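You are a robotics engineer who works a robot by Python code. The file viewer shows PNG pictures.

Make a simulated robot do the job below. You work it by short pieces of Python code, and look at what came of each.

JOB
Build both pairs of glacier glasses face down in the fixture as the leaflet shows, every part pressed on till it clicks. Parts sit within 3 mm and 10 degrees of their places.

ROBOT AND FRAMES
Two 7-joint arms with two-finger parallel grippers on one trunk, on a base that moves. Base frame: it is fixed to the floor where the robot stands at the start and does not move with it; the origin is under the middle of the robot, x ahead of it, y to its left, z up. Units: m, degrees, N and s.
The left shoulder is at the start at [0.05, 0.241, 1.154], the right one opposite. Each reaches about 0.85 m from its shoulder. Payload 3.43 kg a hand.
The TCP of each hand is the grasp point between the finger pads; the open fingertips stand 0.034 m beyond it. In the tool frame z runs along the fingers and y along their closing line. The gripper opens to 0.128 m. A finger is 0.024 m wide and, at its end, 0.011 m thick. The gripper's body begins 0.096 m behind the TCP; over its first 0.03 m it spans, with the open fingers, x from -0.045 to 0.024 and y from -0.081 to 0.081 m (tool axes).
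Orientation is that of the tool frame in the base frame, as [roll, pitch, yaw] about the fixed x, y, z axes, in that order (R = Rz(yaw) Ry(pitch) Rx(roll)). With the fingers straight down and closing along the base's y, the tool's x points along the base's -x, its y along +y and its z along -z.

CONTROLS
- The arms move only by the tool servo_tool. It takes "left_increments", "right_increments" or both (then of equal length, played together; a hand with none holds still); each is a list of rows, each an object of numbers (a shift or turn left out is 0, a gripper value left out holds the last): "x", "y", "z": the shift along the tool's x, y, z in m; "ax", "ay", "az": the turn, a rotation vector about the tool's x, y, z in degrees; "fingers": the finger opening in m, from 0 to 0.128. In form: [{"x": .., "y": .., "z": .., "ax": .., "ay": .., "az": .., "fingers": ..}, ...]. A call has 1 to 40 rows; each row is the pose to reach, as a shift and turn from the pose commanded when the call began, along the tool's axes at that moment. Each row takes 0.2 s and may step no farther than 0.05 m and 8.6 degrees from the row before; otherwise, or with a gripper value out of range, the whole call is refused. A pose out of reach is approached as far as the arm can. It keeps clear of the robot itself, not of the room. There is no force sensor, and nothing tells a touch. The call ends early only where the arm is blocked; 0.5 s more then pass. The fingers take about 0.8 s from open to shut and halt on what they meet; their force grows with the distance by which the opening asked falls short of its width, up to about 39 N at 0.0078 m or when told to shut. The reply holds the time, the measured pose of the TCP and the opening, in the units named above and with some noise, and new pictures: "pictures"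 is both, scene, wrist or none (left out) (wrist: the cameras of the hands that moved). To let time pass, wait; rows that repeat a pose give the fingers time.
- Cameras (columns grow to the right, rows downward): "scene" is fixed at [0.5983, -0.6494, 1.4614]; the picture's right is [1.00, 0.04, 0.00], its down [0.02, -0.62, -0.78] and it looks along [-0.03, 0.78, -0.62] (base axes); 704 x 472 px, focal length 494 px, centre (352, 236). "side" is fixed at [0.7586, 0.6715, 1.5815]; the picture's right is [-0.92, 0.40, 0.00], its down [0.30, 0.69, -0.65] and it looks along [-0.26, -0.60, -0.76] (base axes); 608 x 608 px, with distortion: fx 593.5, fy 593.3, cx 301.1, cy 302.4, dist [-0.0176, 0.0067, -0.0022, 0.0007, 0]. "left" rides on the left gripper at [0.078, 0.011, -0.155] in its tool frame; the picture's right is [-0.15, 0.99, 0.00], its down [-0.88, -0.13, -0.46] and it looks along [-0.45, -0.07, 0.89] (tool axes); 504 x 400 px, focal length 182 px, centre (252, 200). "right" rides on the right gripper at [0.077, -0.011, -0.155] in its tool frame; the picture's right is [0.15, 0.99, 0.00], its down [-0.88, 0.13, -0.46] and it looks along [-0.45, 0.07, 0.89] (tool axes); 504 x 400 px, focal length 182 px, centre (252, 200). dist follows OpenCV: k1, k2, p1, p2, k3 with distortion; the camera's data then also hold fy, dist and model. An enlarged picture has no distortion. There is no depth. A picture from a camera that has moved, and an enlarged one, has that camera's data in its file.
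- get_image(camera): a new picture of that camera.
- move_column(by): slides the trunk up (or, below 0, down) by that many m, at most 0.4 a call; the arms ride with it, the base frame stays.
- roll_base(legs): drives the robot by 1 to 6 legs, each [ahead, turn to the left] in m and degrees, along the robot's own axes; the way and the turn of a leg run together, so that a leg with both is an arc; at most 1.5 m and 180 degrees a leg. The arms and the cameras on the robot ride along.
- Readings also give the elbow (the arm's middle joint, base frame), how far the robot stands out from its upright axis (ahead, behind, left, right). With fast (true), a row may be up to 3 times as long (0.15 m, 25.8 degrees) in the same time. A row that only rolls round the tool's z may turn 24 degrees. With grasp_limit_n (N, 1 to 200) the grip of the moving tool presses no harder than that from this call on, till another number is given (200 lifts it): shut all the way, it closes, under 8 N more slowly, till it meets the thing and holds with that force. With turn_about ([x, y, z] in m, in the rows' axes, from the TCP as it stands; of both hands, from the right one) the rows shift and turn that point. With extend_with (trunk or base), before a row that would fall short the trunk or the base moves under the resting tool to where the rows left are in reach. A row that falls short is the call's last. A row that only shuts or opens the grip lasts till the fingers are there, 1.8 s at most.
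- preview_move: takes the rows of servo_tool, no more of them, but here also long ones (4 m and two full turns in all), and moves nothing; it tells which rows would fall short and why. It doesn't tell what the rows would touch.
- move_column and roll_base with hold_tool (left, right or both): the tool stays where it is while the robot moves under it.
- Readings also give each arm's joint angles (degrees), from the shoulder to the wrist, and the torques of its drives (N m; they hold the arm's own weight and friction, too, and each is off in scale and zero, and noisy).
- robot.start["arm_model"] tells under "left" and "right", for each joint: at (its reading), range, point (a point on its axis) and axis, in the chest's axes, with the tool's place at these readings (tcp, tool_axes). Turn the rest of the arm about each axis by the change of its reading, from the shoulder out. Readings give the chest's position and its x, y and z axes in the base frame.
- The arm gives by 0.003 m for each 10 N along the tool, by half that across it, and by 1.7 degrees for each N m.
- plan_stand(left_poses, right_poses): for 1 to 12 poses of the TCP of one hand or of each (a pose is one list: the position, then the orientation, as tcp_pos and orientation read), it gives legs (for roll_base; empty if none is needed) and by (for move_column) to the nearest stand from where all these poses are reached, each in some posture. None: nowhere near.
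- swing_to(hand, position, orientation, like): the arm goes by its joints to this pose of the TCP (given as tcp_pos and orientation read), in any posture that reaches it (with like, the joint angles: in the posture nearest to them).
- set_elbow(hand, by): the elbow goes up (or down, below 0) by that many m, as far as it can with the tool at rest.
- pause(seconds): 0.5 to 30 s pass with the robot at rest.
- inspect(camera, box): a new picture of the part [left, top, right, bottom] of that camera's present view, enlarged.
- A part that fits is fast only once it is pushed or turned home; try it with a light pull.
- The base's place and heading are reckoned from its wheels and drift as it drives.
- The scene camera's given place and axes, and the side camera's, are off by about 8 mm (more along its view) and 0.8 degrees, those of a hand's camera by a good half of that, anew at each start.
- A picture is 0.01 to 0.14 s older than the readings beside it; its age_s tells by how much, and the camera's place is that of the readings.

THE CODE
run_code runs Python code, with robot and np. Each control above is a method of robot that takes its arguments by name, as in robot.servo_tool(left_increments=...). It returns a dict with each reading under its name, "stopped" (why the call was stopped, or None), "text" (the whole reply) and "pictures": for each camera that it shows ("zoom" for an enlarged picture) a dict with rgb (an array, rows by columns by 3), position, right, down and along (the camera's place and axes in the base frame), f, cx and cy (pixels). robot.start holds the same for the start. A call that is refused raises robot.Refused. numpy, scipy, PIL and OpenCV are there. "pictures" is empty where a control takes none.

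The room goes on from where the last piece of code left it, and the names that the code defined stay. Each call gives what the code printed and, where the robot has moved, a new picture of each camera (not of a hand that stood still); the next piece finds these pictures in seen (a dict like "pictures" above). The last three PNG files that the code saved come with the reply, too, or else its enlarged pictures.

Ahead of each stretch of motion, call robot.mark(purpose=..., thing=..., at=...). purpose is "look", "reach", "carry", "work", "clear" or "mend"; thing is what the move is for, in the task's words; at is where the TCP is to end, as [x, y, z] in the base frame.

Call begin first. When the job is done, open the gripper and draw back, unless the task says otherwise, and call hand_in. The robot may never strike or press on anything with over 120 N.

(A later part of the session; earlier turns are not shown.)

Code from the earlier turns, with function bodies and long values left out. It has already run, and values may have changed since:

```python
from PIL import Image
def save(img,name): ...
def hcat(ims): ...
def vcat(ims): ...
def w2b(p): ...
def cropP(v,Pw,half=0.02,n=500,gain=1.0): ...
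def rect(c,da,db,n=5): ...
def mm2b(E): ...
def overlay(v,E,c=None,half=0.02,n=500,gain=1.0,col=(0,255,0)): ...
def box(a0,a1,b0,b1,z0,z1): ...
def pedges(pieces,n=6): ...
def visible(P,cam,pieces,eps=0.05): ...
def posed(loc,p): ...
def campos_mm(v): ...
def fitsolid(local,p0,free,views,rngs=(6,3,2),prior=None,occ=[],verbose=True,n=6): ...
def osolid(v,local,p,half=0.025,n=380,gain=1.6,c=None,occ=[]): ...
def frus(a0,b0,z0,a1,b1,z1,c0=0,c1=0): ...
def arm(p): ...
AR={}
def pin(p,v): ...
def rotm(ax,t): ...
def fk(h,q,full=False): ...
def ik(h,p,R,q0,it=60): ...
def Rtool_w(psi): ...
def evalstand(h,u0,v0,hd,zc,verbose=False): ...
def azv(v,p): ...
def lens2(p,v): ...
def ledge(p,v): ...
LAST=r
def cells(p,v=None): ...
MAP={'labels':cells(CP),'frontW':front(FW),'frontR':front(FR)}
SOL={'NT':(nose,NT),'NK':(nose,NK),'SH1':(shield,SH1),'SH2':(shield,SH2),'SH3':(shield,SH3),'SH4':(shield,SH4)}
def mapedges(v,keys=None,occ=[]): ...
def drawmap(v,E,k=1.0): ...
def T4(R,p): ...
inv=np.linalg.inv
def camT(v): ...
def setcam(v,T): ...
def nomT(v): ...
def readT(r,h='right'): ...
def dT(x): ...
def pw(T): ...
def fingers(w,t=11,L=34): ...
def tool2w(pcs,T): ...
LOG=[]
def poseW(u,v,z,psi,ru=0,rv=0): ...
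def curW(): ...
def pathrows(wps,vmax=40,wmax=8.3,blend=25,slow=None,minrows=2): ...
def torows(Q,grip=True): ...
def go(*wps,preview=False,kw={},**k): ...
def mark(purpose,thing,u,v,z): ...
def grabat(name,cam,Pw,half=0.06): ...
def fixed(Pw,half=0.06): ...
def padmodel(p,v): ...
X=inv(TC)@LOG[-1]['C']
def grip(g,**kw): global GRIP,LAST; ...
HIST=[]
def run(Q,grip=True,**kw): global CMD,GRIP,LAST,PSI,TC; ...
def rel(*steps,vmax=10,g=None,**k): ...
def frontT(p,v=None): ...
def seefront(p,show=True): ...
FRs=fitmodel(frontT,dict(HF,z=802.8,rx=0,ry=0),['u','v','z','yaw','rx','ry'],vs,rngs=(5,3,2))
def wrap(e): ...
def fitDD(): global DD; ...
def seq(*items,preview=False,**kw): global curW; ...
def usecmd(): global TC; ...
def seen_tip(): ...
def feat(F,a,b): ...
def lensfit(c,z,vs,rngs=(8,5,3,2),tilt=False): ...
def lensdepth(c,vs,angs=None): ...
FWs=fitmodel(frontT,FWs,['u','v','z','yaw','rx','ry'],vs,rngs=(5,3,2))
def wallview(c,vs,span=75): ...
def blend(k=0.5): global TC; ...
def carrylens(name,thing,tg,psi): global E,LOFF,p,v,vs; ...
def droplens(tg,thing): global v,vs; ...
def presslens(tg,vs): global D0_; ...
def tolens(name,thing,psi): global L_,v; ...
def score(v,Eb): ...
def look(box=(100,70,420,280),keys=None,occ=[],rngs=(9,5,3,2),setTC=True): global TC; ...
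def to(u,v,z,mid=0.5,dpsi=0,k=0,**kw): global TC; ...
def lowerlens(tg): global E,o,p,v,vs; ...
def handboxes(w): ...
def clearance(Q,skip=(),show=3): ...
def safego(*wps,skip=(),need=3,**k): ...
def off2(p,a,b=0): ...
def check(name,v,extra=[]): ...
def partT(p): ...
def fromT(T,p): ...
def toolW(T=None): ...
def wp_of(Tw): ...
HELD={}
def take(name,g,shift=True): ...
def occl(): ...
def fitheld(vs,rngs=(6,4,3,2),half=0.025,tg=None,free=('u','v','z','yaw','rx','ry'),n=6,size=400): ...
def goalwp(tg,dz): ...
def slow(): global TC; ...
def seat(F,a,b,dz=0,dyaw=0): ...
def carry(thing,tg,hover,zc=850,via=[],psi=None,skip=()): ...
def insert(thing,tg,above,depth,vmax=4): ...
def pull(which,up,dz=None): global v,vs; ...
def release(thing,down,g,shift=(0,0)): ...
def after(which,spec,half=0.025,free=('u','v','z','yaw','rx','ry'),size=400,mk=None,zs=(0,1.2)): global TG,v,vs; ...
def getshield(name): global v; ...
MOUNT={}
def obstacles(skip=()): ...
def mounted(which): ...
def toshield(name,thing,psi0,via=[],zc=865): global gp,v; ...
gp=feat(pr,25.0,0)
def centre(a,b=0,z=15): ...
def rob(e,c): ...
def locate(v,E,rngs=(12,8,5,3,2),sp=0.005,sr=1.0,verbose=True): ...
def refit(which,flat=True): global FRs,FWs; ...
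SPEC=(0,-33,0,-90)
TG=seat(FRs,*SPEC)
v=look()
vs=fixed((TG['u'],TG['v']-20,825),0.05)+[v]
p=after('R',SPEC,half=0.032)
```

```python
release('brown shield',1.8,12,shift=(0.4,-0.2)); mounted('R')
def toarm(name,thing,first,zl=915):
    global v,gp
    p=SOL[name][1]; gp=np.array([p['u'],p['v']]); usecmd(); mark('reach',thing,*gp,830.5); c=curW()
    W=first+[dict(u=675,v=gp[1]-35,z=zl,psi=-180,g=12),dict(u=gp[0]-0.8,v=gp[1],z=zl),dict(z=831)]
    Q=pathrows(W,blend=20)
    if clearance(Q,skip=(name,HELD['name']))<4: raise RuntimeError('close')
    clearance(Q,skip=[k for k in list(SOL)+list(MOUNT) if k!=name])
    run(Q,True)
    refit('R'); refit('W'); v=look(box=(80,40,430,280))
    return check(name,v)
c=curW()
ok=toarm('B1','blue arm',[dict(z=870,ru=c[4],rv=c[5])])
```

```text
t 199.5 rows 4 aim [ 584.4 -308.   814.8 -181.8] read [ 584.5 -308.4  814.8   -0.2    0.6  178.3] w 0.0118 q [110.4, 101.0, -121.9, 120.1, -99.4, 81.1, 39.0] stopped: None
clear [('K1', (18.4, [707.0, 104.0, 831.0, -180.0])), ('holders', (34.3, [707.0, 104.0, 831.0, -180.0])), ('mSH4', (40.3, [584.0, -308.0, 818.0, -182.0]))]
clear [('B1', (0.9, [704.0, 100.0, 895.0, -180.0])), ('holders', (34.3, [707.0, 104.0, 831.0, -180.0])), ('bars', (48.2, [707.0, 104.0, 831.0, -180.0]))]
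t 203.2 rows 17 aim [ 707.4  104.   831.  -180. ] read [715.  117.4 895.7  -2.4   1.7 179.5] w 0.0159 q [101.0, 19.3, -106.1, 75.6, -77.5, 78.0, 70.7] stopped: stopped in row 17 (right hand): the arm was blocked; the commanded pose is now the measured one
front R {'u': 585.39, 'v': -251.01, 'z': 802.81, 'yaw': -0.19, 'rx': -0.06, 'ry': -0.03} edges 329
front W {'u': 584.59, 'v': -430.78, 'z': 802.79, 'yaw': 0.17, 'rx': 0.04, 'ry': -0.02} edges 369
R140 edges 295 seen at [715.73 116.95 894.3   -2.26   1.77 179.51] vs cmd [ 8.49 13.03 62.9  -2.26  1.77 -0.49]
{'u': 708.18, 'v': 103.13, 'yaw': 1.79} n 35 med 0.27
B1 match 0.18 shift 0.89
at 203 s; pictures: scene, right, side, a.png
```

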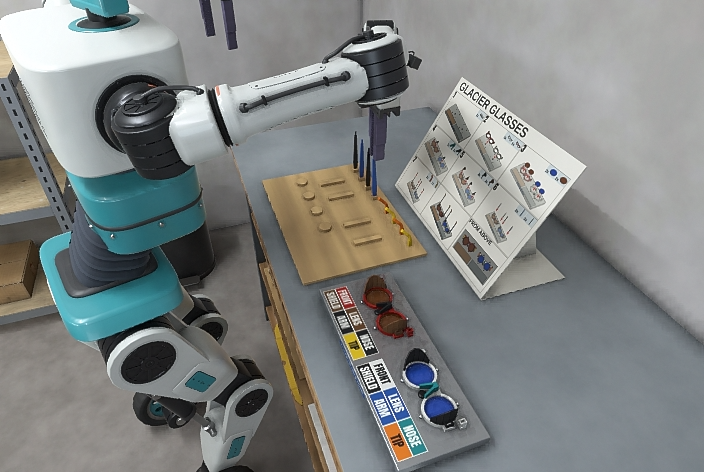

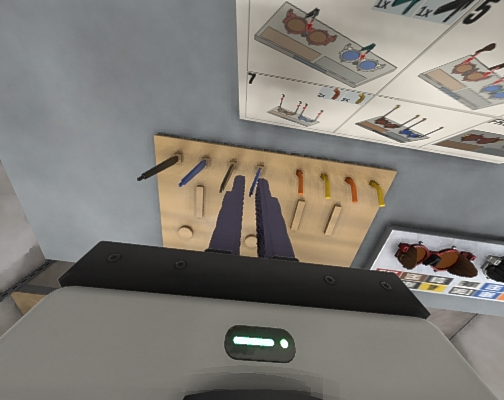

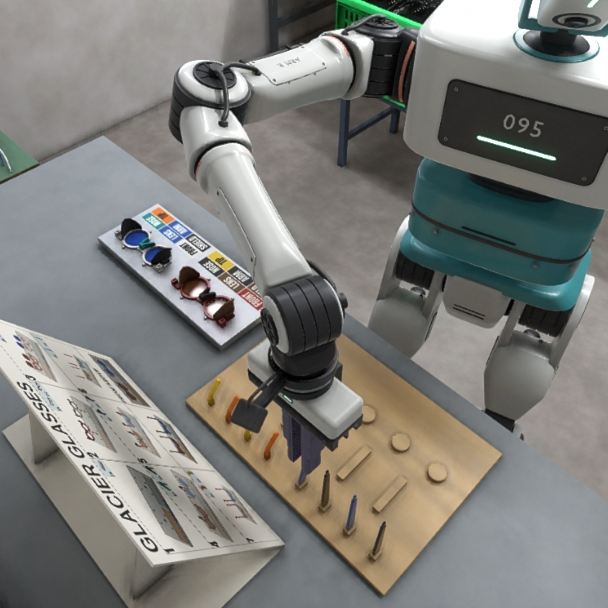

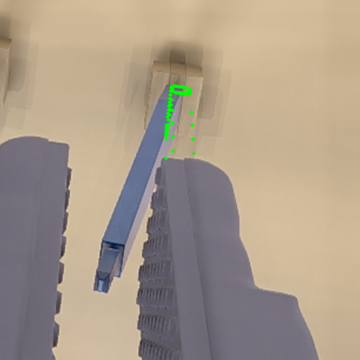

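```python
print(LAST['text'])
vs=fixed((712,110,850),0.075)+[v]
save(vcat([hcat([cropP(vv,(0.711,0.110,0.848),0.066,520,1.3)[0] for vv in vs[:2]]+[cropP(v,(0.711,0.110,0.86),0.035,520,1.3)[0]]),
 hcat([cropP(vv,(0.7083,0.104,0.798),0.014,330,1.3)[0] for vv in vs])]),'a.png')
print(np.round([pw(T) for T in HIST[-1]['chain'][-9:]],1))
```

```text
t: 203.2
left_tcp_pos: [0.2054, 0.7101, 1.0771]
left_orientation: [-180.0, 0.1, -142.4]
left_gripper_width: 0.128
left_joint angles: [-22.2, 122.3, 25.3, 92.1, 119.7, -88.5, 15.1]
left_joint torques: [8.83, 7.89, 4.57, -2.73, -0.14, 0.09, 0.1]
left_elbow: [-0.0634, 0.5767, 1.3127]
right_tcp_pos: [0.6223, 0.3651, 0.9302]
right_orientation: [-177.6, -1.7, 20.7]
right_gripper_width: 0.0159
right_joint angles: [101.0, 19.3, -106.1, 75.6, -77.5, 78.0, 70.7]
right_joint torques: [13.26, 0.94, 5.39, -2.28, -0.29, 0.31, 0.12]
right_elbow: [0.609, 0.0572, 1.204]
right joints allow a turn about the tool's z of: [100.0, -240.0]
trunk travel left (down, up): [-0.331, 0.071]
robot x, y, heading: [0.1324, 0.1, 37.7]
stands out: [0.635, 0.28, 0.567, 0.395]
chest position: [0.1326, 0.1041, 1.1585]
chest axes: [[0.7924, 0.6099, 0.0013], [-0.6099, 0.7924, -0.0004], [-0.0013, -0.0005, 1.0]]
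stopped in row 17 (right hand): the arm was blocked; the commanded pose is now the measured one
[[644.9 -54.8 900.6  -0.1   0.2 179.4]
 [654.2 -16.5 905.2  -0.1   0.1 179.6]
 [663.4  21.7 909.8  -0.    0.1 179.8]
 [673.3  59.7 914.2  -0.    0.  180. ]
 [696.   91.8 915.2   0.    0.  180. ]
 [707.2 103.9 886.    0.    0.  180. ]
 [707.2 103.9 856.8   0.    0.  180. ]
 [707.2 103.9 838.7   0.    0.  180. ]
 [707.2 103.9 831.4   0.    0.  180. ]]
at 203 s; pictures: a.png
```

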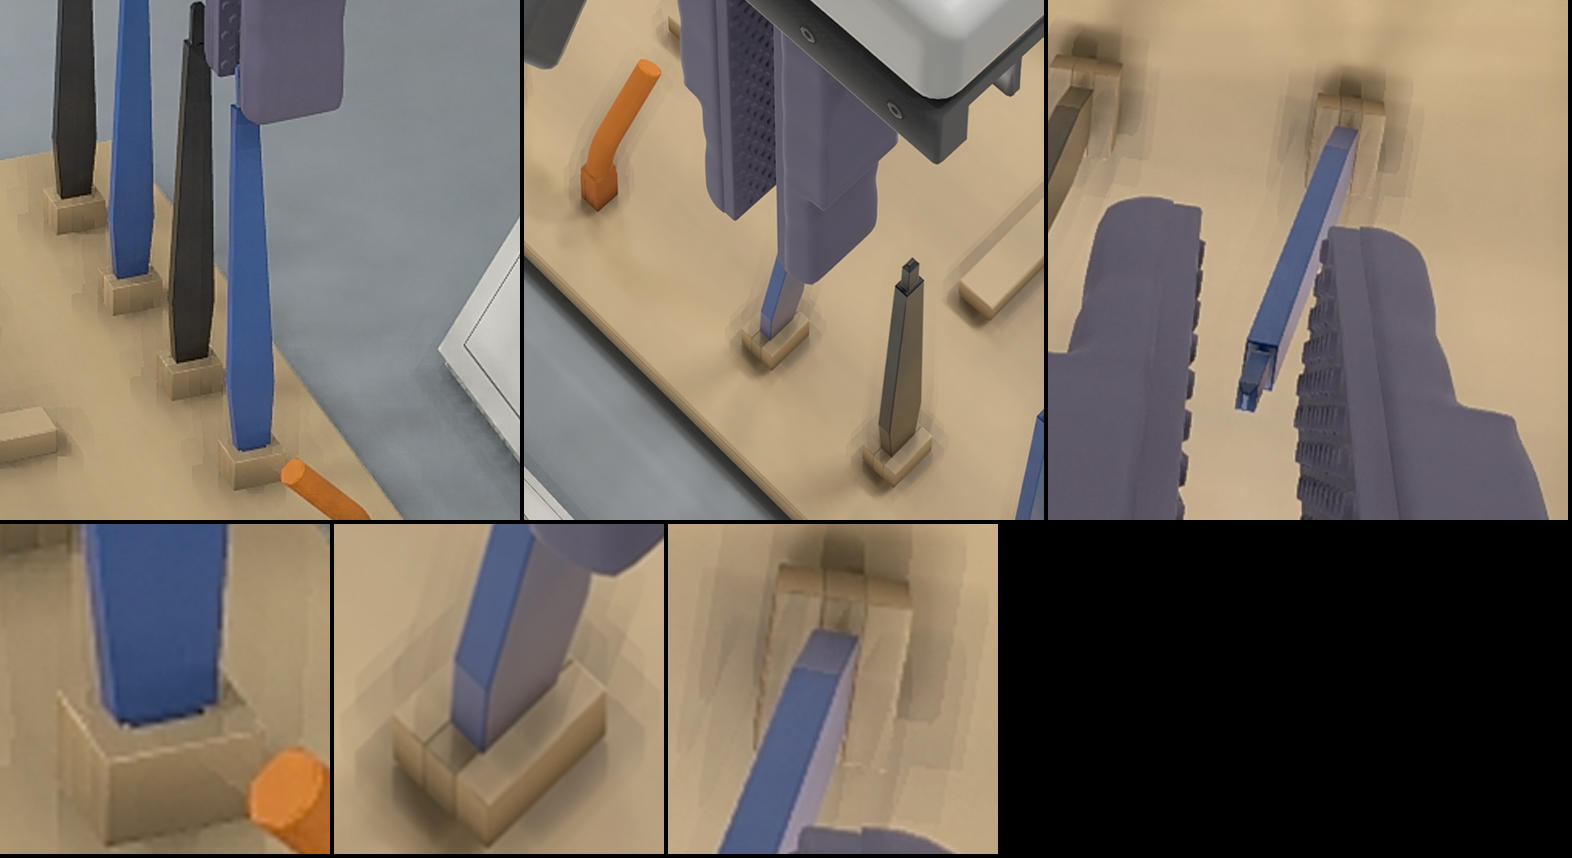

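```python
occ=occl(); best=None
for rx0 in(-5,-6.5,-8):
  for ry0 in(-1,1):
    q=fitsolid(arm,dict(AR['B1'],rx=rx0,ry=ry0,v=104.3,z=795.8),['u','v','z','yaw','rx','ry'],vs,rngs=(10,6,3,2),occ=occ,n=10,verbose=False)
    pcs=posed(arm(q),q); E_=pedges(pcs,10); sc=sum(score(vv,mm2b(E_[visible(E_[:,:3],campos_mm(vv),pcs+occ)])) for vv in vs)
    if best is None or sc>best[0]: best=(sc,q)
q=best[1]; print(best[0],{k:round(float(q[k]),2) for k in('u','v','z','yaw','rx','ry')},'top',(partT(q)@[0,0,105,1])[:3]); B1lean=q
for n_ in('K1','B2','K2'): fitsolid(arm,AR[n_],['u','v','rx','ry'],vs,rngs=(3,2),occ=occ,n=10)
save(hcat([osolid(vv,arm,q,0.06,440,occ=occ) for vv in vs]),'a.png')
```

```text
281 {'u': 708.43, 'v': 105.48, 'z': 794.82, 'yaw': -9.12, 'rx': -5.78, 'ry': -1.63} top [707.1773 116.3862 899.2411]
{'u': 708.24, 'v': 149.06, 'rx': 0.02, 'ry': -0.05} n 579 med 0.32
{'u': 708.25, 'v': 194.12, 'rx': 0.04, 'ry': -0.04} n 478 med 0.28
{'u': 708.22, 'v': 239.37, 'rx': 0.06, 'ry': -0.08} n 313 med 0.36
at 203 s; pictures: a.png
```

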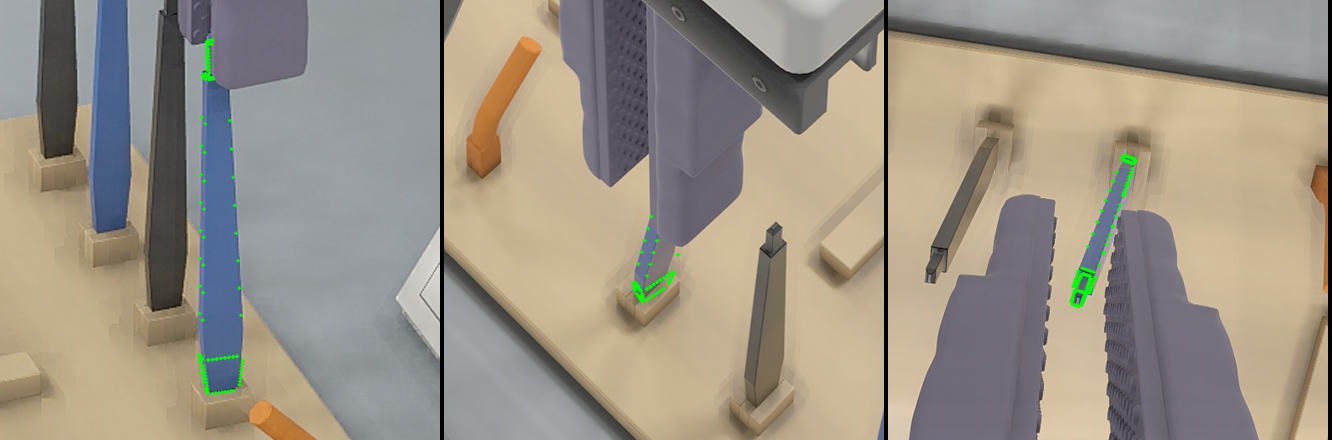

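```python
CMD=LOG[-1]['C']@inv(X); TC=CMD.copy(); GRIP=16; LOG[-1]['cmd']=CMD.copy()
mark('mend','blue arm',708.3,104.2,831)
go(dict(u=708.3,v=113,z=884,psi=-180,g=16),dict(v=105.5,z=862),dict(v=104.3,z=831),vmax=8,blend=8)
v=look(box=(80,40,430,280)); vs=fixed((708,104,825),0.06)+[v]; occ=occl(); best=None
for rx0 in(0,-1.5,-3):
    q=fitsolid(arm,dict(AR['B1'],rx=rx0,ry=0),['u','v','z','yaw','rx','ry'],vs,rngs=(6,3,2),occ=occ,n=14,verbose=False,prior=dict(u=1,v=1,z=.3,yaw=2,rx=2,ry=2))
    pcs=posed(arm(q),q); E_=pedges(pcs,10); sc=sum(score(vv,mm2b(E_[visible(E_[:,:3],campos_mm(vv),pcs+occ)])) for vv in vs)
    if best is None or sc>best[0]: best=(sc,q)
q=best[1]; print(best[0],{k:round(float(q[k]),2) for k in('u','v','z','yaw','rx','ry')})
save(hcat([osolid(vv,arm,q,0.045,440,occ=occ,c=(708,104,825)) for vv in vs]),'a.png')
```

```text
t 206.2 rows 12 aim [ 708.3  104.3  831.  -180. ] read [708.1 103.6 831.8  -0.2  -0.2 179.9] w 0.016 q [95.0, 19.0, -108.9, 74.8, -80.3, 74.5, 70.1] stopped: None
R142 edges 235 seen at [707.56 104.   831.37  -0.38  -0.15 179.89] vs cmd [-0.74 -0.3   0.37 -0.38 -0.15 -0.11]
273 {'u': 708.22, 'v': 104.22, 'z': 795.52, 'yaw': -0.11, 'rx': 0.17, 'ry': -0.04}
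at 206 s; pictures: scene, right, side, a.png
```

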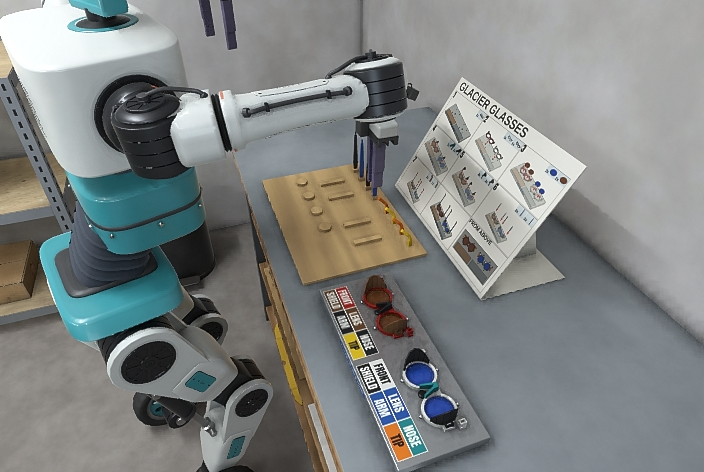

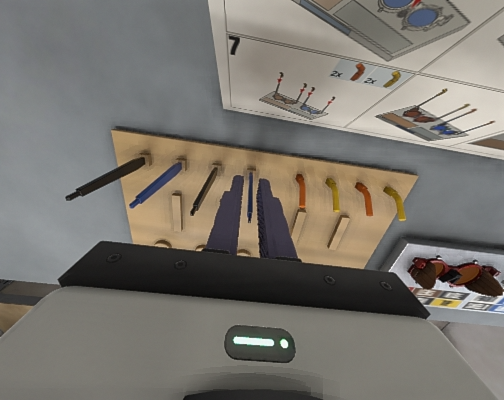

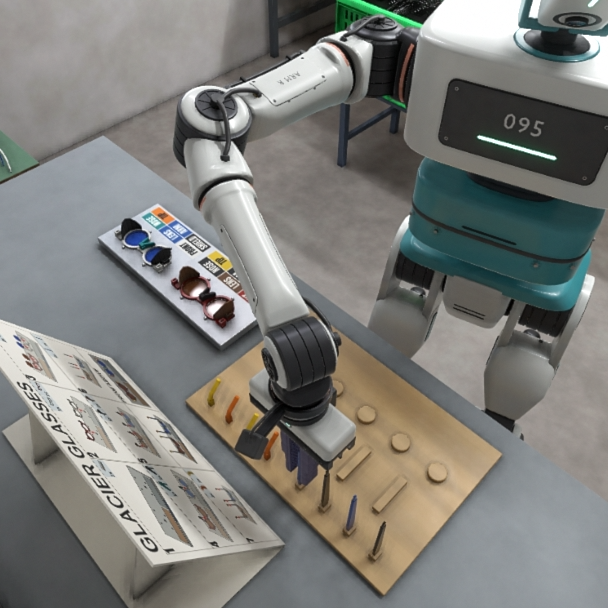

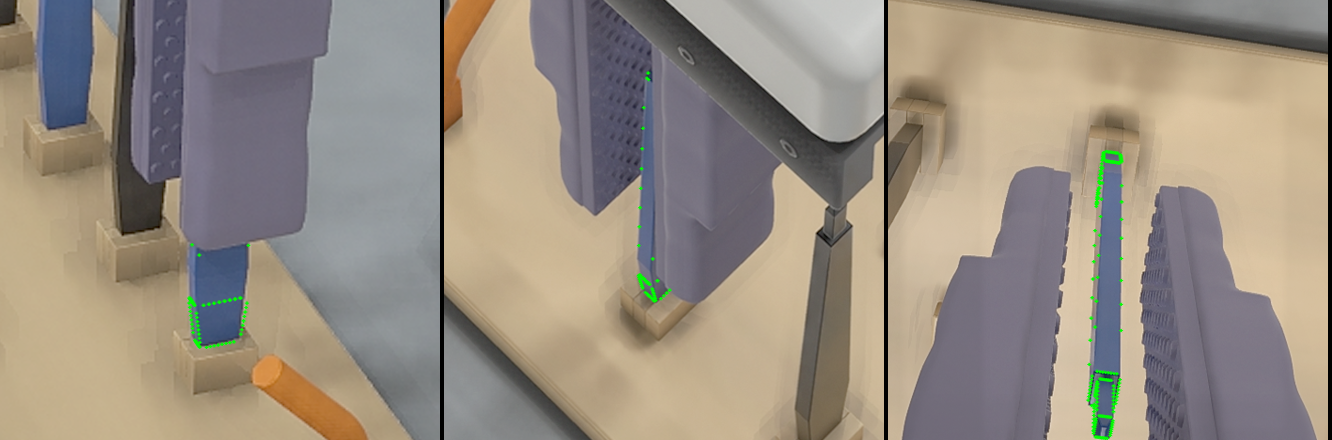

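```python
def pathrows(wps,vmax=40,wmax=8.3,blend=25,slow=None,minrows=2):
    P=[curW()]; S=[]
    for w in wps:
        q=P[-1].copy(); q[4:6]=0; S.append(w.get('s',vmax))
        for k,val in w.items():
            if k!='s': q[['u','v','z','psi','ru','rv','g'].index(k)]=val
        P.append(q)
    P=np.array(P)
    ln=lambda d: max(np.linalg.norm(d[:3]),abs(d[3])*vmax/wmax,1e-6)
    pts=[P[0]]; lim=[S[0]]
    for i in range(1,len(P)-1):
        a,b=P[i-1]-P[i],P[i+1]-P[i]; la,lb=min(0.5*ln(a),blend),min(0.5*ln(b),blend)
        A=P[i]+a*la/ln(a); B=P[i]+b*lb/ln(b)
        na,nb=np.linalg.norm(a[:3]),np.linalg.norm(b[:3])
        th=np.arccos(np.clip(-a[:3]@b[:3]/max(na*nb,1e-9),-1,1)); Rr=min(la,lb)/max(np.tan(th/2),1e-3)
        vc=min(max(np.sqrt(14*Rr),4),max(S[i-1],S[i]))
        pts+=list(np.linspace(pts[-1],A,30)[1:])+[(1-t)**2*A+2*t*(1-t)*P[i]+t*t*B for t in np.linspace(0,1,20)[1:]]
        lim+=[S[i-1]]*29+[vc]*19
    pts+=list(np.linspace(pts[-1],P[-1],30)[1:]); lim+=[S[-1]]*29; pts=np.array(pts)
    s=np.r_[0,np.cumsum([ln(d) for d in np.diff(pts,axis=0)])]
    acc=vmax/2.5; ss=np.linspace(0,s[-1],1200); ds=ss[1]; vel=np.minimum(np.interp(ss,s,lim),vmax); vel[0]=vel[-1]=0
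    for i in range(1,len(vel)): vel[i]=min(vel[i],np.sqrt(vel[i-1]**2+2*acc*ds))
    for i in range(len(vel)-2,-1,-1): vel[i]=min(vel[i],np.sqrt(vel[i+1]**2+2*0.7*acc*ds))
    t=np.r_[0,np.cumsum(2*ds/(vel[1:]+vel[:-1]))]; n=max(minrows,int(np.ceil(t[-1])))
    si=np.interp(np.linspace(0,t[-1],n+1)[1:],t,ss)
    return np.stack([np.interp(si,s,pts[:,k]) for k in range(7)],1)
_run=run
def run(Q,grip=True,**kw):
    r=_run(Q,grip,**kw)
    if r['stopped']: raise RuntimeError('stopped: '+r['stopped'])
    return r
CMD[:3,3]+=w2b([-0.0012,-0.0002,0.0002])   # the chain was reset by the stop
def carryarm(thing,tg):
    w=goalwp(tg,13); w0=goalwp(tg,0); c=curW()
    mark('carry',thing,w0['u'],w0['v'],w0['z']); usecmd(); c=curW()
    safego(dict(z=c[2]+38,ru=c[4],rv=c[5],s=12),dict(u=655,v=c[1]-25,z=876),dict(u=655,v=w['v']+35,z=880),dict(w,z=w['z']+18),w,blend=22,need=5)
SOL['B1']=(arm,q); take('B1',0); centre(0,0,50)
SPEC=(18.95,-66.06,7.95,0); TG=seat(FWs,*SPEC)
carryarm('blue arm',TG)
v=look(); vs=fixed((TG['u'],TG['v'],835),0.05)+[v]
p=fitheld(vs,tg=TG,half=0.04,rngs=(6,4,3,2),n=14)
save(vcat([np.array(Image.open('a.png')),hcat([cropP(vv,np.array([p['u'],p['v'],p['z']-5])/1000,0.014,400,1.3)[0] for vv in vs])]),'a.png')
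```

```text
grip 0 t 206.8 read [708.  103.5 831.7  -0.2  -0.2 179.9] w 0.0032 None
centred by 0.17
clear [('K1', (24.2, [707.0, 104.0, 833.0, -180.0])), ('mSH2', (24.9, [603.0, -497.0, 860.0, -180.0])), ('holders', (36.5, [707.0, 104.0, 833.0, -180.0]))]
t 212.4 rows 26 aim [ 603.1 -496.7  859.6 -179.8] read [ 603.4 -497.3  859.9   -0.1   -0.2 -180. ] w 0.0032 q [112.5, 107.0, -110.0, 89.2, -96.4, 91.7, -0.4] stopped: None
R144 edges 391 seen at [ 603.73 -496.99  859.67    0.03   -0.31 -179.87] vs cmd [ 0.82 -0.16 -0.37  0.24 -0.11 -0.04]
{'u': 604.43, 'v': -496.78, 'z': 823.69, 'yaw': -0.02, 'rx': 0.23, 'ry': 0.01} n 314 med 0.55
part - seat [ 0.69  0.   12.9  -0.19]
at 212 s; pictures: scene, right, side, a.png
```

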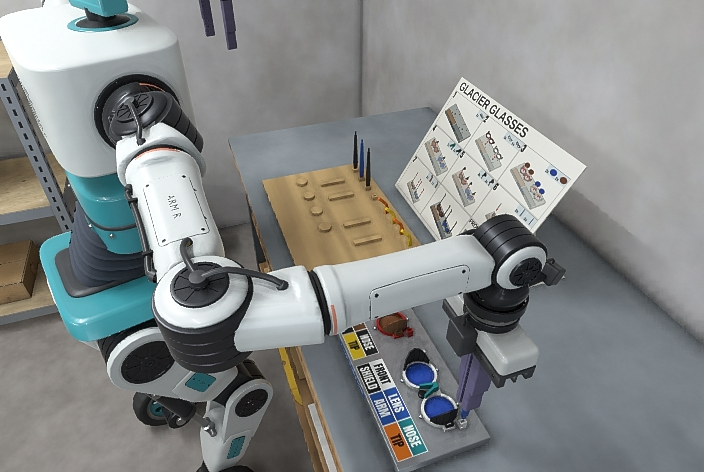

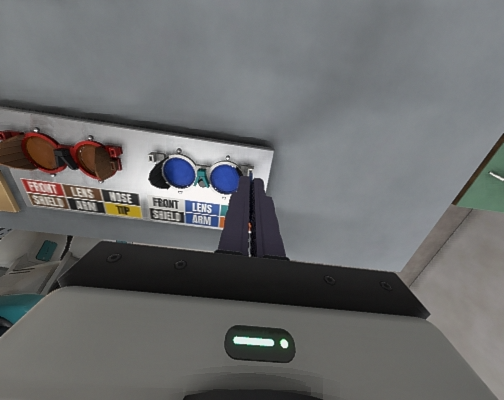

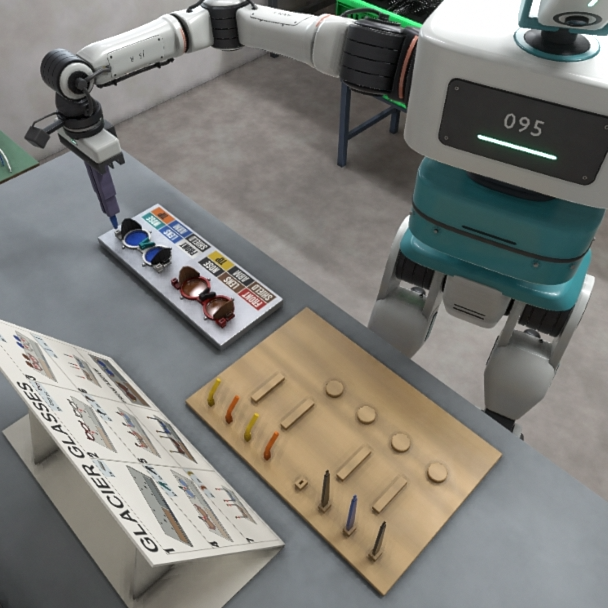

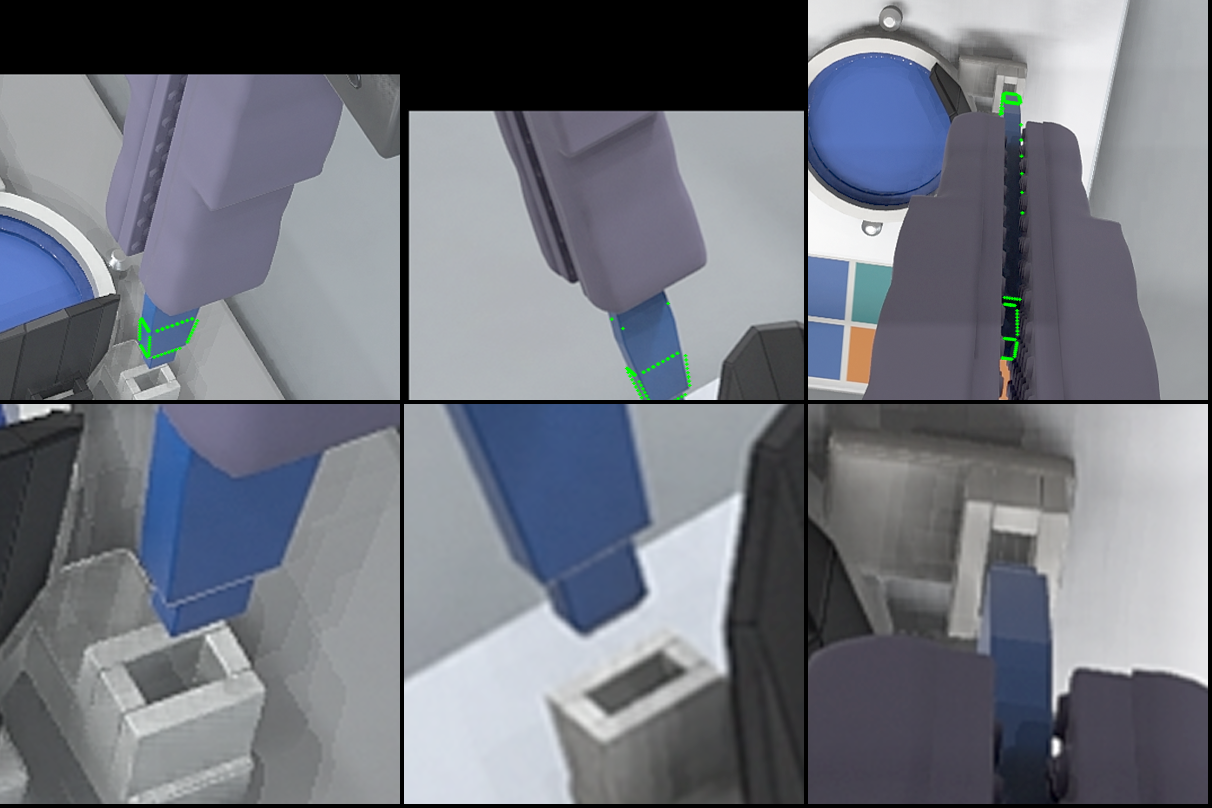

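```python
_arm=arm
def arm2(p): return _arm(p)+[frus(6,3,-6.8,6,3,0)]
HELD['m']=arm2
p=fitheld(vs,tg=TG,half=0.06,rngs=(3,2),n=14)
SB=np.array([0.8,0.0,0.0])
insert('blue arm',TG,9.5,7)
p=after('W',SPEC,half=0.05,mk=20)
img=np.array(Image.open('a.png'))
save(hcat([cropP(vv,np.array([p['u'],p['v'],p['z']])/1000,0.014,400,1.3)[0] for vv in vs[:2]]),'b.png')
if p['z']-TG['z']<0.6: pull('W',9.2)
```

```text
{'u': 604.55, 'v': -496.63, 'z': 823.99, 'yaw': -1.4, 'rx': 0.29, 'ry': 0.06} n 456 med 0.57
part - seat [ 0.81  0.15 13.2  -1.58]
t 214.2 rows 9 aim [ 602.9 -497.   839.5 -178.3] read [ 602.4 -497.3  845.9    0.4   -0.4 -178.4] w 0.0032 q [111.0, 106.7, -111.8, 89.2, -96.4, 88.7, -1.5] stopped: None
front W {'u': 584.98, 'v': -431.56, 'z': 803.04, 'yaw': -0.42, 'rx': 0.3, 'ry': 0.29} edges 223
R147 edges 268 seen at [ 602.69 -497.82  845.18    0.26   -0.56 -178.45] vs cmd [ 0.59 -0.83  5.71 -0.06 -0.31 -0.16]
part - seat [ 0.01  0.18  0.04 -0.05  0.15 -0.22] edges 114 | by hand pose dz -1.29
t 215.3 rows 5 aim [ 602.9 -497.   848.7 -178.3] read [ 602.8 -497.   848.9    0.3   -0.4 -178.4] w 0.0032 q [113.3, 107.2, -112.5, 89.6, -97.2, 90.2, -1.5] stopped: None
R149 edges 168 seen at [ 602.74 -496.74  848.86    0.57   -0.48 -178.28] vs cmd [ 0.65  0.25  0.19  0.25 -0.22  0.01]
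front {'u': 584.93, 'v': -430.86, 'z': 804.49, 'yaw': -0.68, 'rx': -0.4, 'ry': 0.2} edges 493
front {'u': 584.76, 'v': -430.88, 'z': 804.91, 'yaw': -0.36, 'rx': 0.09, 'ry': 0.07} edges 342
part lifted 3.72, front under it lifted 2.05
at 215 s; pictures: scene, right, side, b.png, a.png
```

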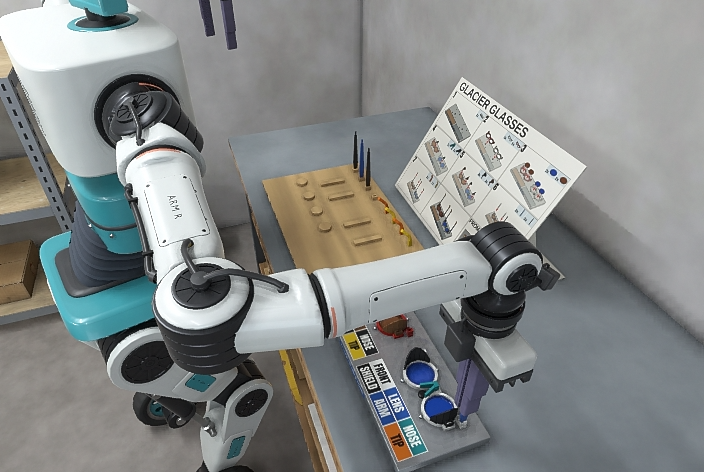

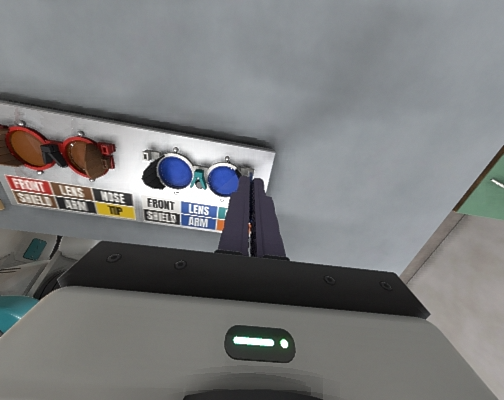

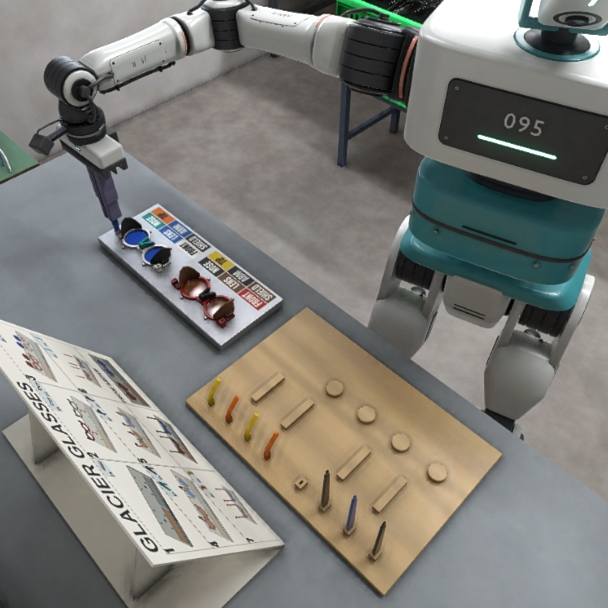

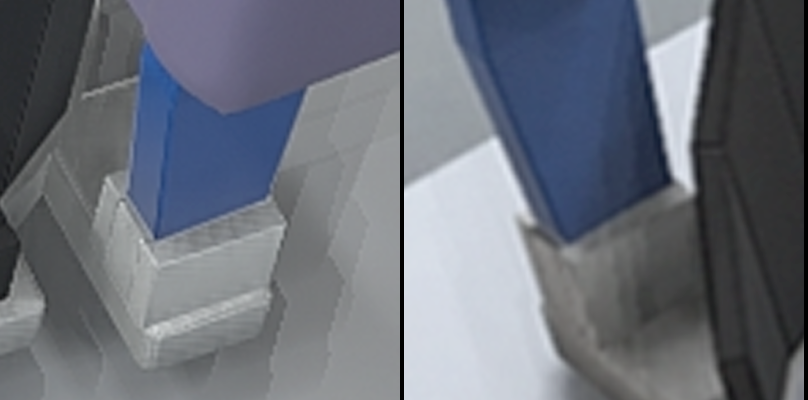

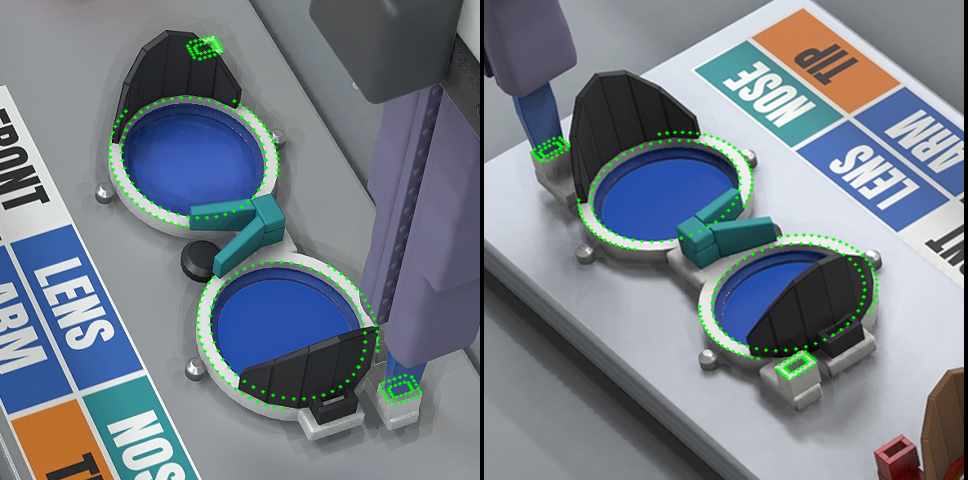

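```python
def toarm(name,thing):
    global v,gp
    p=SOL[name][1]; gp=np.array([p['u'],p['v']]); usecmd(); mark('reach',thing,*gp,831); c=curW()
    W=[dict(u=c[0]+52,z=c[2]+4,ru=c[4],rv=c[5],s=14),dict(u=655,v=gp[1]-30,z=852,psi=-180,g=14),dict(u=678,v=gp[1],z=832)]
    Q=pathrows(W,blend=22)
    if clearance(Q,skip=(HELD['name'],))<8: raise RuntimeError('close')
    if clearance(Q,skip=[k for k in list(SOL)+list(MOUNT) if k!=HELD['name']],show=1)<3: raise RuntimeError('close2')
    run(Q,True)
    refit('R'); refit('W'); v=look(box=(80,30,430,280))
    return checkarm(name)
def checkarm(name):
    m,p=SOL[name]; occ=occl(); vs=fixed((p['u'],p['v'],840),0.07)+[v]
    q=fitsolid(m,p,['u','v','rx','ry'],vs,rngs=(4,2),occ=occ,n=10,prior=dict(u=.5,v=.5))
    pcs=posed(m(q),q); E_=pedges(pcs,10); E_=E_[visible(E_[:,:3],campos_mm(v),pcs+occ)]; f=score(v,mm2b(E_))/len(E_)
    print('match %.2f'%f,'hand off',np.round(seen_tip()[:2]-[q['u'],q['v']],2))
    save(osolid(v,m,q,0.05,360,occ=occ),'a.png')
    return f>0.3 and abs(q['rx'])<0.6 and abs(q['ry'])<0.6 and abs(seen_tip()[1]-q['v'])<2
release('blue arm',2.1,14,shift=(0.5,0.1)); mounted('W')
ok=toarm('B2','blue arm'); print(ok)
```

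```text
t 216.6 rows 4 aim [ 603.4 -496.9  846.6 -178.3] read [ 602.3 -496.9  846.9    0.3   -0.4 -178.4] w 0.0141 q [113.1, 107.0, -112.8, 89.4, -97.0, 89.8, -1.5] stopped: None
clear [('mSH2', (12.9, [605.0, -497.0, 846.0, -178.0])), ('B2', (14.2, [678.0, 194.0, 832.0, -180.0])), ('K1', (22.5, [675.0, 191.0, 834.0, -180.0]))]
clear [('mB1', (3.6, [605.0, -497.0, 846.0, -178.0]))]
t 222.1 rows 25 aim [ 678.   194.3  832.  -180. ] read [ 676.2  195.2  833.3   -0.1    0.  -179.9] w 0.0141 q [94.3, 3.3, -108.9, 63.5, -77.4, 75.4, 74.1] stopped: None
front R {'u': 585.39, 'v': -250.99, 'z': 802.82, 'yaw': -0.19, 'rx': -0.04, 'ry': -0.03} edges 327
front W {'u': 585.72, 'v': -430.36, 'z': 802.78, 'yaw': -0.51, 'rx': 0.01, 'ry': -0.04} edges 331
R153 edges 165 seen at [ 676.24  195.36  833.1    -0.05    0.03 -179.94] vs cmd [-1.56  1.18  0.7  -0.05  0.03  0.06]
{'u': 708.39, 'v': 194.32, 'rx': 0.15, 'ry': -0.13} n 646 med 0.49
match 0.71 hand off [-32.15   1.04]
True
at 222 s; pictures: scene, right, side, a.png
```

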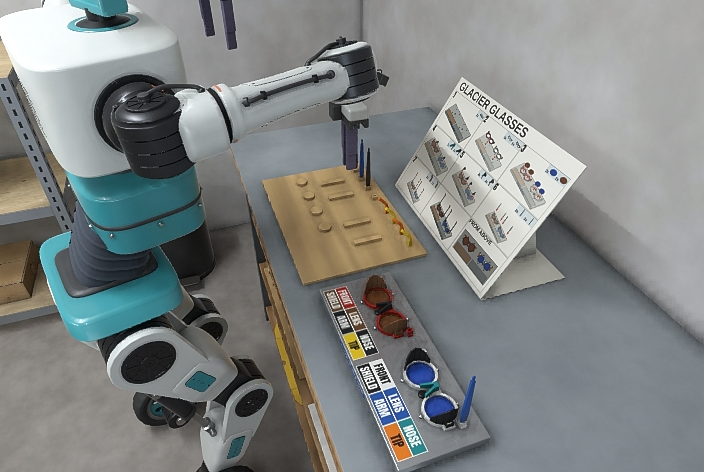

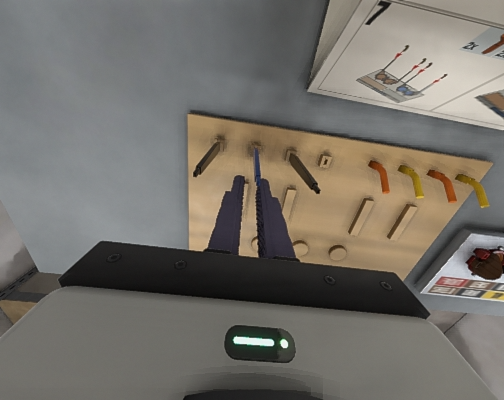

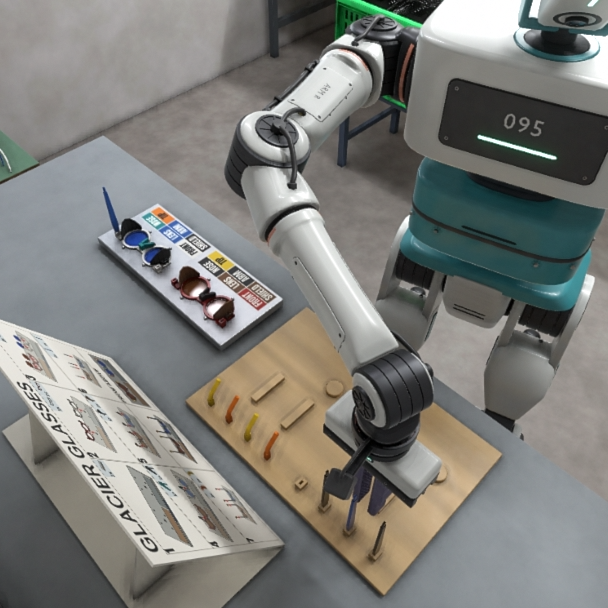

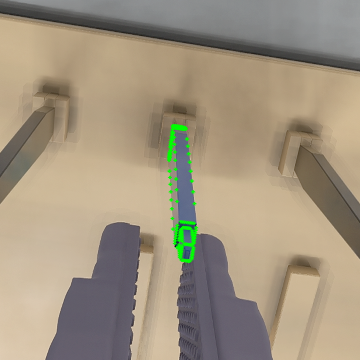

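```python
vs=fixed((640,60,790),0.17)
def bar(p): return [box(-p['a']/2,p['a']/2,-p['b']/2,p['b']/2,0,p['h'])]
for i,vv in enumerate((-43.8,22.2)):
    q=fitsolid(bar,dict(u=633.3,v=vv,z=786.7,yaw=0,a=62,b=11.5,h=8),['u','v','a','b','h'],vs,rngs=(4,2),n=10)
BARP=q
for i,vv in enumerate((-43.8,22.2,136.2,202.2)): MAP['bar%d'%i]=rect((BARP['u'],vv+BARP['v']-22.2,786.7+BARP['h']),BARP['a'],BARP['b'],10)
def getarm(name):
    global v
    blend(0.6); c=curW()
    go(dict(u=690,v=gp[1],z=831.3),dict(u=gp[0]-0.3,v=gp[1],z=831.3),vmax=9,blend=4)
    v=look(box=(80,30,430,280))
    if not checkarm(name): raise RuntimeError('arm not as expected')
    m,p=SOL[name]; SOL[name]=(arm2,dict(p,yaw=0,z=795.5))
    take(name,0)
    # the blade lies flat between the pads
    Rt=HELD['rel'][:3,:3]; yb=np.array([0,np.sign(Rt[1,1]),0.]); zb=Rt[:,2].copy(); zb[1]=0; zb/=np.linalg.norm(zb)
    HELD['rel'][:3,:3]=np.stack([np.cross(yb,zb),yb,zb],1); HELD['rel'][1,3]=0
def hoverarm():
    global v,vs,p
    v=look(); vs=fixed((TG['u'],TG['v'],835),0.05)+[v]
    p=fitheld(vs,tg=TG,half=0.04,rngs=(6,4,3,2),n=14,free=('u','v','z','ry'))
    save(hcat([overlay(vv,(lambda e:e[visible(e[:,:3],campos_mm(vv),posed(arm2(p),p)+occl())])(pedges(posed(arm2(p),p),10)),(p['u'],p['v'],p['z']-2),0.018,380,1.4) for vv in vs]),'a.png')
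getarm('B2')
SPEC=(18.95,66.06,7.95,0); TG=seat(FWs,*SPEC)
carryarm('blue arm',TG); hoverarm()
```

```text
{'u': 633.17, 'v': -43.91, 'a': 61.43, 'b': 11.65, 'h': 7.74} n 170 med 0.51
{'u': 633.11, 'v': 22.02, 'a': 61.43, 'b': 11.64, 'h': 7.66} n 181 med 0.42
t 223.8 rows 7 aim [ 708.   194.3  831.3 -180. ] read [ 709.   193.8  831.4   -0.2    0.  -179.9] w 0.0141 q [92.5, 1.4, -108.4, 53.7, -76.7, 76.9, 66.8] stopped: None
R156 edges 261 seen at [ 708.89  192.56  831.54   -0.11    0.01 -179.97] vs cmd [ 0.03 -0.94  0.51 -0.14  0.03  0.03]
{'u': 708.33, 'v': 194.2, 'rx': 0.08, 'ry': -0.06} n 344 med 0.4
match 0.68 hand off [ 0.56 -1.64]
grip 0 t 224.5 read [ 708.8  194.3  831.4   -0.2    0.  -179.9] w 0.003 None
clear [('K1', (20.7, [684.0, 182.0, 872.0, -180.0])), ('K2', (24.9, [709.0, 194.0, 846.0, -180.0])), ('mSH4', (25.4, [606.0, -364.0, 860.0, -181.0]))]
t 230.1 rows 25 aim [ 605.9 -364.5  859.8 -180.5] read [ 606.5 -363.7  860.3    0.2   -0.5  179.6] w 0.003 q [110.6, 101.7, -112.0, 110.0, -94.4, 90.3, 25.9] stopped: None
R158 edges 568 seen at [ 607.53 -363.69  859.94    0.19   -0.67  179.59] vs cmd [ 1.84  0.88 -0.29  0.19 -0.61  0.1 ]
{'u': 606.96, 'v': -363.66, 'z': 824.35, 'ry': 0.57} n 442 med 0.59
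part - seat [ 1.7   0.81 13.56  0.1 ]
at 230 s; pictures: scene, right, side, a.png
```

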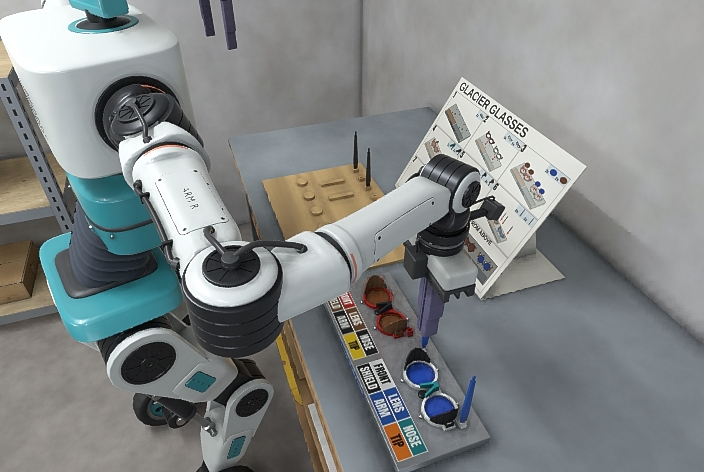

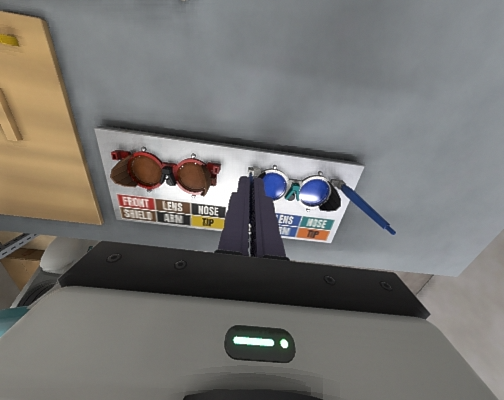

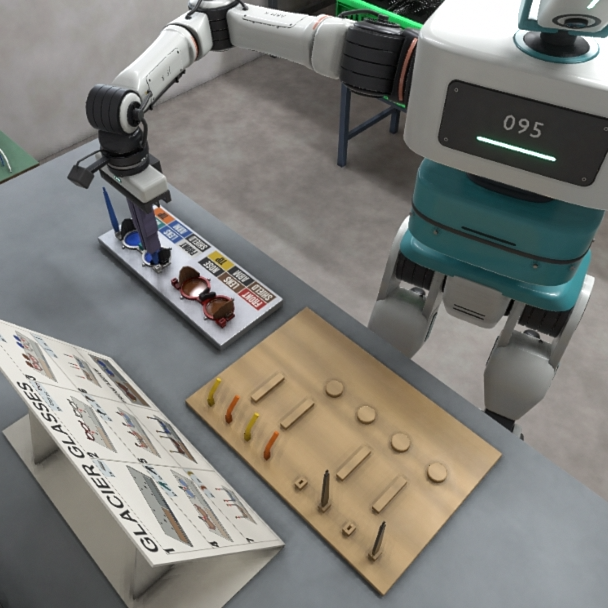

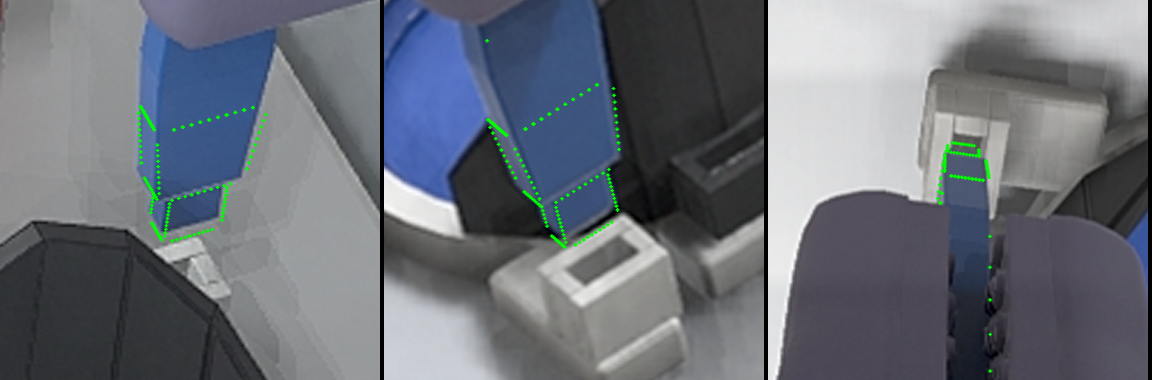

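```python
def arm2(p): return _arm(p)+[frus(p.get('qa',6),p.get('qb',3),-p.get('qh',5.5),p.get('qa',6),p.get('qb',3),0)]
occ=occl()
q=fitsolid(arm2,dict(p,qa=6,qb=3,qh=5.3,u=p['u']-0.3),['u','v','z','ry','rx','qh','w0','t0','w1','z1'],vs,rngs=(3,2,2),occ=occ,n=20,prior=dict(u=.5,v=.5,z=.3,ry=.3,rx=.2,qh=1,w0=.5,t0=.3,w1=.5,z1=2))
save(hcat([overlay(vv,(lambda e:e[visible(e[:,:3],campos_mm(vv),posed(arm2(q),q)+occ)])(pedges(posed(arm2(q),q),8)),(q['u'],q['v'],q['z']+3),0.016,440,1.4) for vv in vs]),'a.png')
```

```text
{'u': 606.84, 'v': -363.53, 'z': 824.74, 'ry': 0.78, 'rx': -0.13, 'qh': 5.77, 'w0': 9.32, 't0': 3.68, 'w1': 11.25, 'z1': 8.22} n 636 med 0.42
at 230 s; pictures: a.png
```

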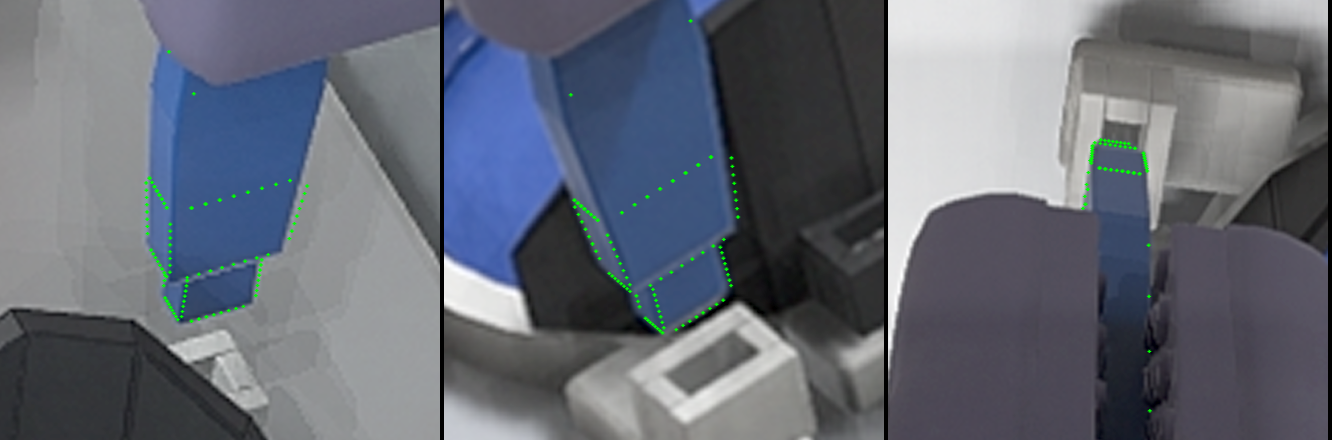

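```python
q=fitsolid(arm2,dict(q,z1=19,w1=12,w0=9,t0=3.9,z=q['z']-0.2),['u','v','z','ry','rx','qh','w0','t0','w1','z1'],vs,rngs=(3,2,2),occ=occ,n=20,prior=dict(u=.5,v=.5,z=.3,ry=.3,rx=.2,qh=1,w0=.3,t0=.2,w1=.3,z1=2))
SHAPE={k:q[k] for k in('qh','w0','t0','w1','z1')}
for n_ in('K1','K2'): SOL[n_]=(arm,dict(SOL[n_][1],**SHAPE))
HELD['m']=arm2; HELD['p']=q; HELD['rel']=inv(toolW())@partT(q)
def seatarm(thing,which):
    global p
    insert(thing,TG,9,7)
    p=after(which,SPEC,half=0.05,mk=20,free=('u','v','z'))
    save(hcat([cropP(vv,np.array([p['u'],p['v'],p['z']])/1000,0.014,330,1.5)[0] for vv in vs[:2]]),'b.png')
    if p['z']-TG['z']<0.6: return pull(which,9.2)
SB=np.array([1.1,0.45,0.0])
seatarm('blue arm','W')
```

```text
{'u': 606.79, 'v': -363.54, 'z': 824.75, 'ry': 0.8, 'rx': -0.14, 'qh': 5.78, 'w0': 9.41, 't0': 3.76, 'w1': 12.36, 'z1': 18.3} n 700 med 0.49
t 232.0 rows 9 aim [ 605.5 -364.7  839.  -180.5] read [ 604.1 -364.7  844.5    0.    -0.1  179.5] w 0.003 q [112.9, 102.6, -116.6, 110.1, -96.0, 87.9, 25.6] stopped: None
front W {'u': 585.66, 'v': -429.67, 'z': 803.11, 'yaw': 0.06, 'rx': -0.2, 'ry': 0.37} edges 187
R161 edges 475 seen at [ 605.23 -364.04  845.92    0.12   -0.24  179.61] vs cmd [ 0.82  1.11  6.93  0.07 -0.36  0.12]
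part - seat [ 0.22 -0.28 -0.18 -0.44 -0.07  0.36] edges 87 | by hand pose dz -0.07
t 233.2 rows 5 aim [ 605.5 -364.7  848.2 -180.5] read [ 605.4 -367.1  848.9   -0.1   -0.1  179.5] w 0.003 q [112.8, 103.0, -115.7, 110.3, -95.8, 88.6, 25.4] stopped: None
R163 edges 421 seen at [ 604.77 -365.2   848.55   -0.06   -0.18  179.54] vs cmd [ 0.36 -0.05  0.36 -0.11 -0.3   0.05]
front {'u': 585.76, 'v': -429.89, 'z': 803.22, 'yaw': -0.09, 'rx': 0.31, 'ry': -0.26} edges 270
front {'u': 585.19, 'v': -430.86, 'z': 804.77, 'yaw': -0.09, 'rx': 0.15, 'ry': -0.0} edges 405
part lifted 2.45, front under it lifted 2.10
at 233 s; pictures: scene, right, side, b.png, a.png
```

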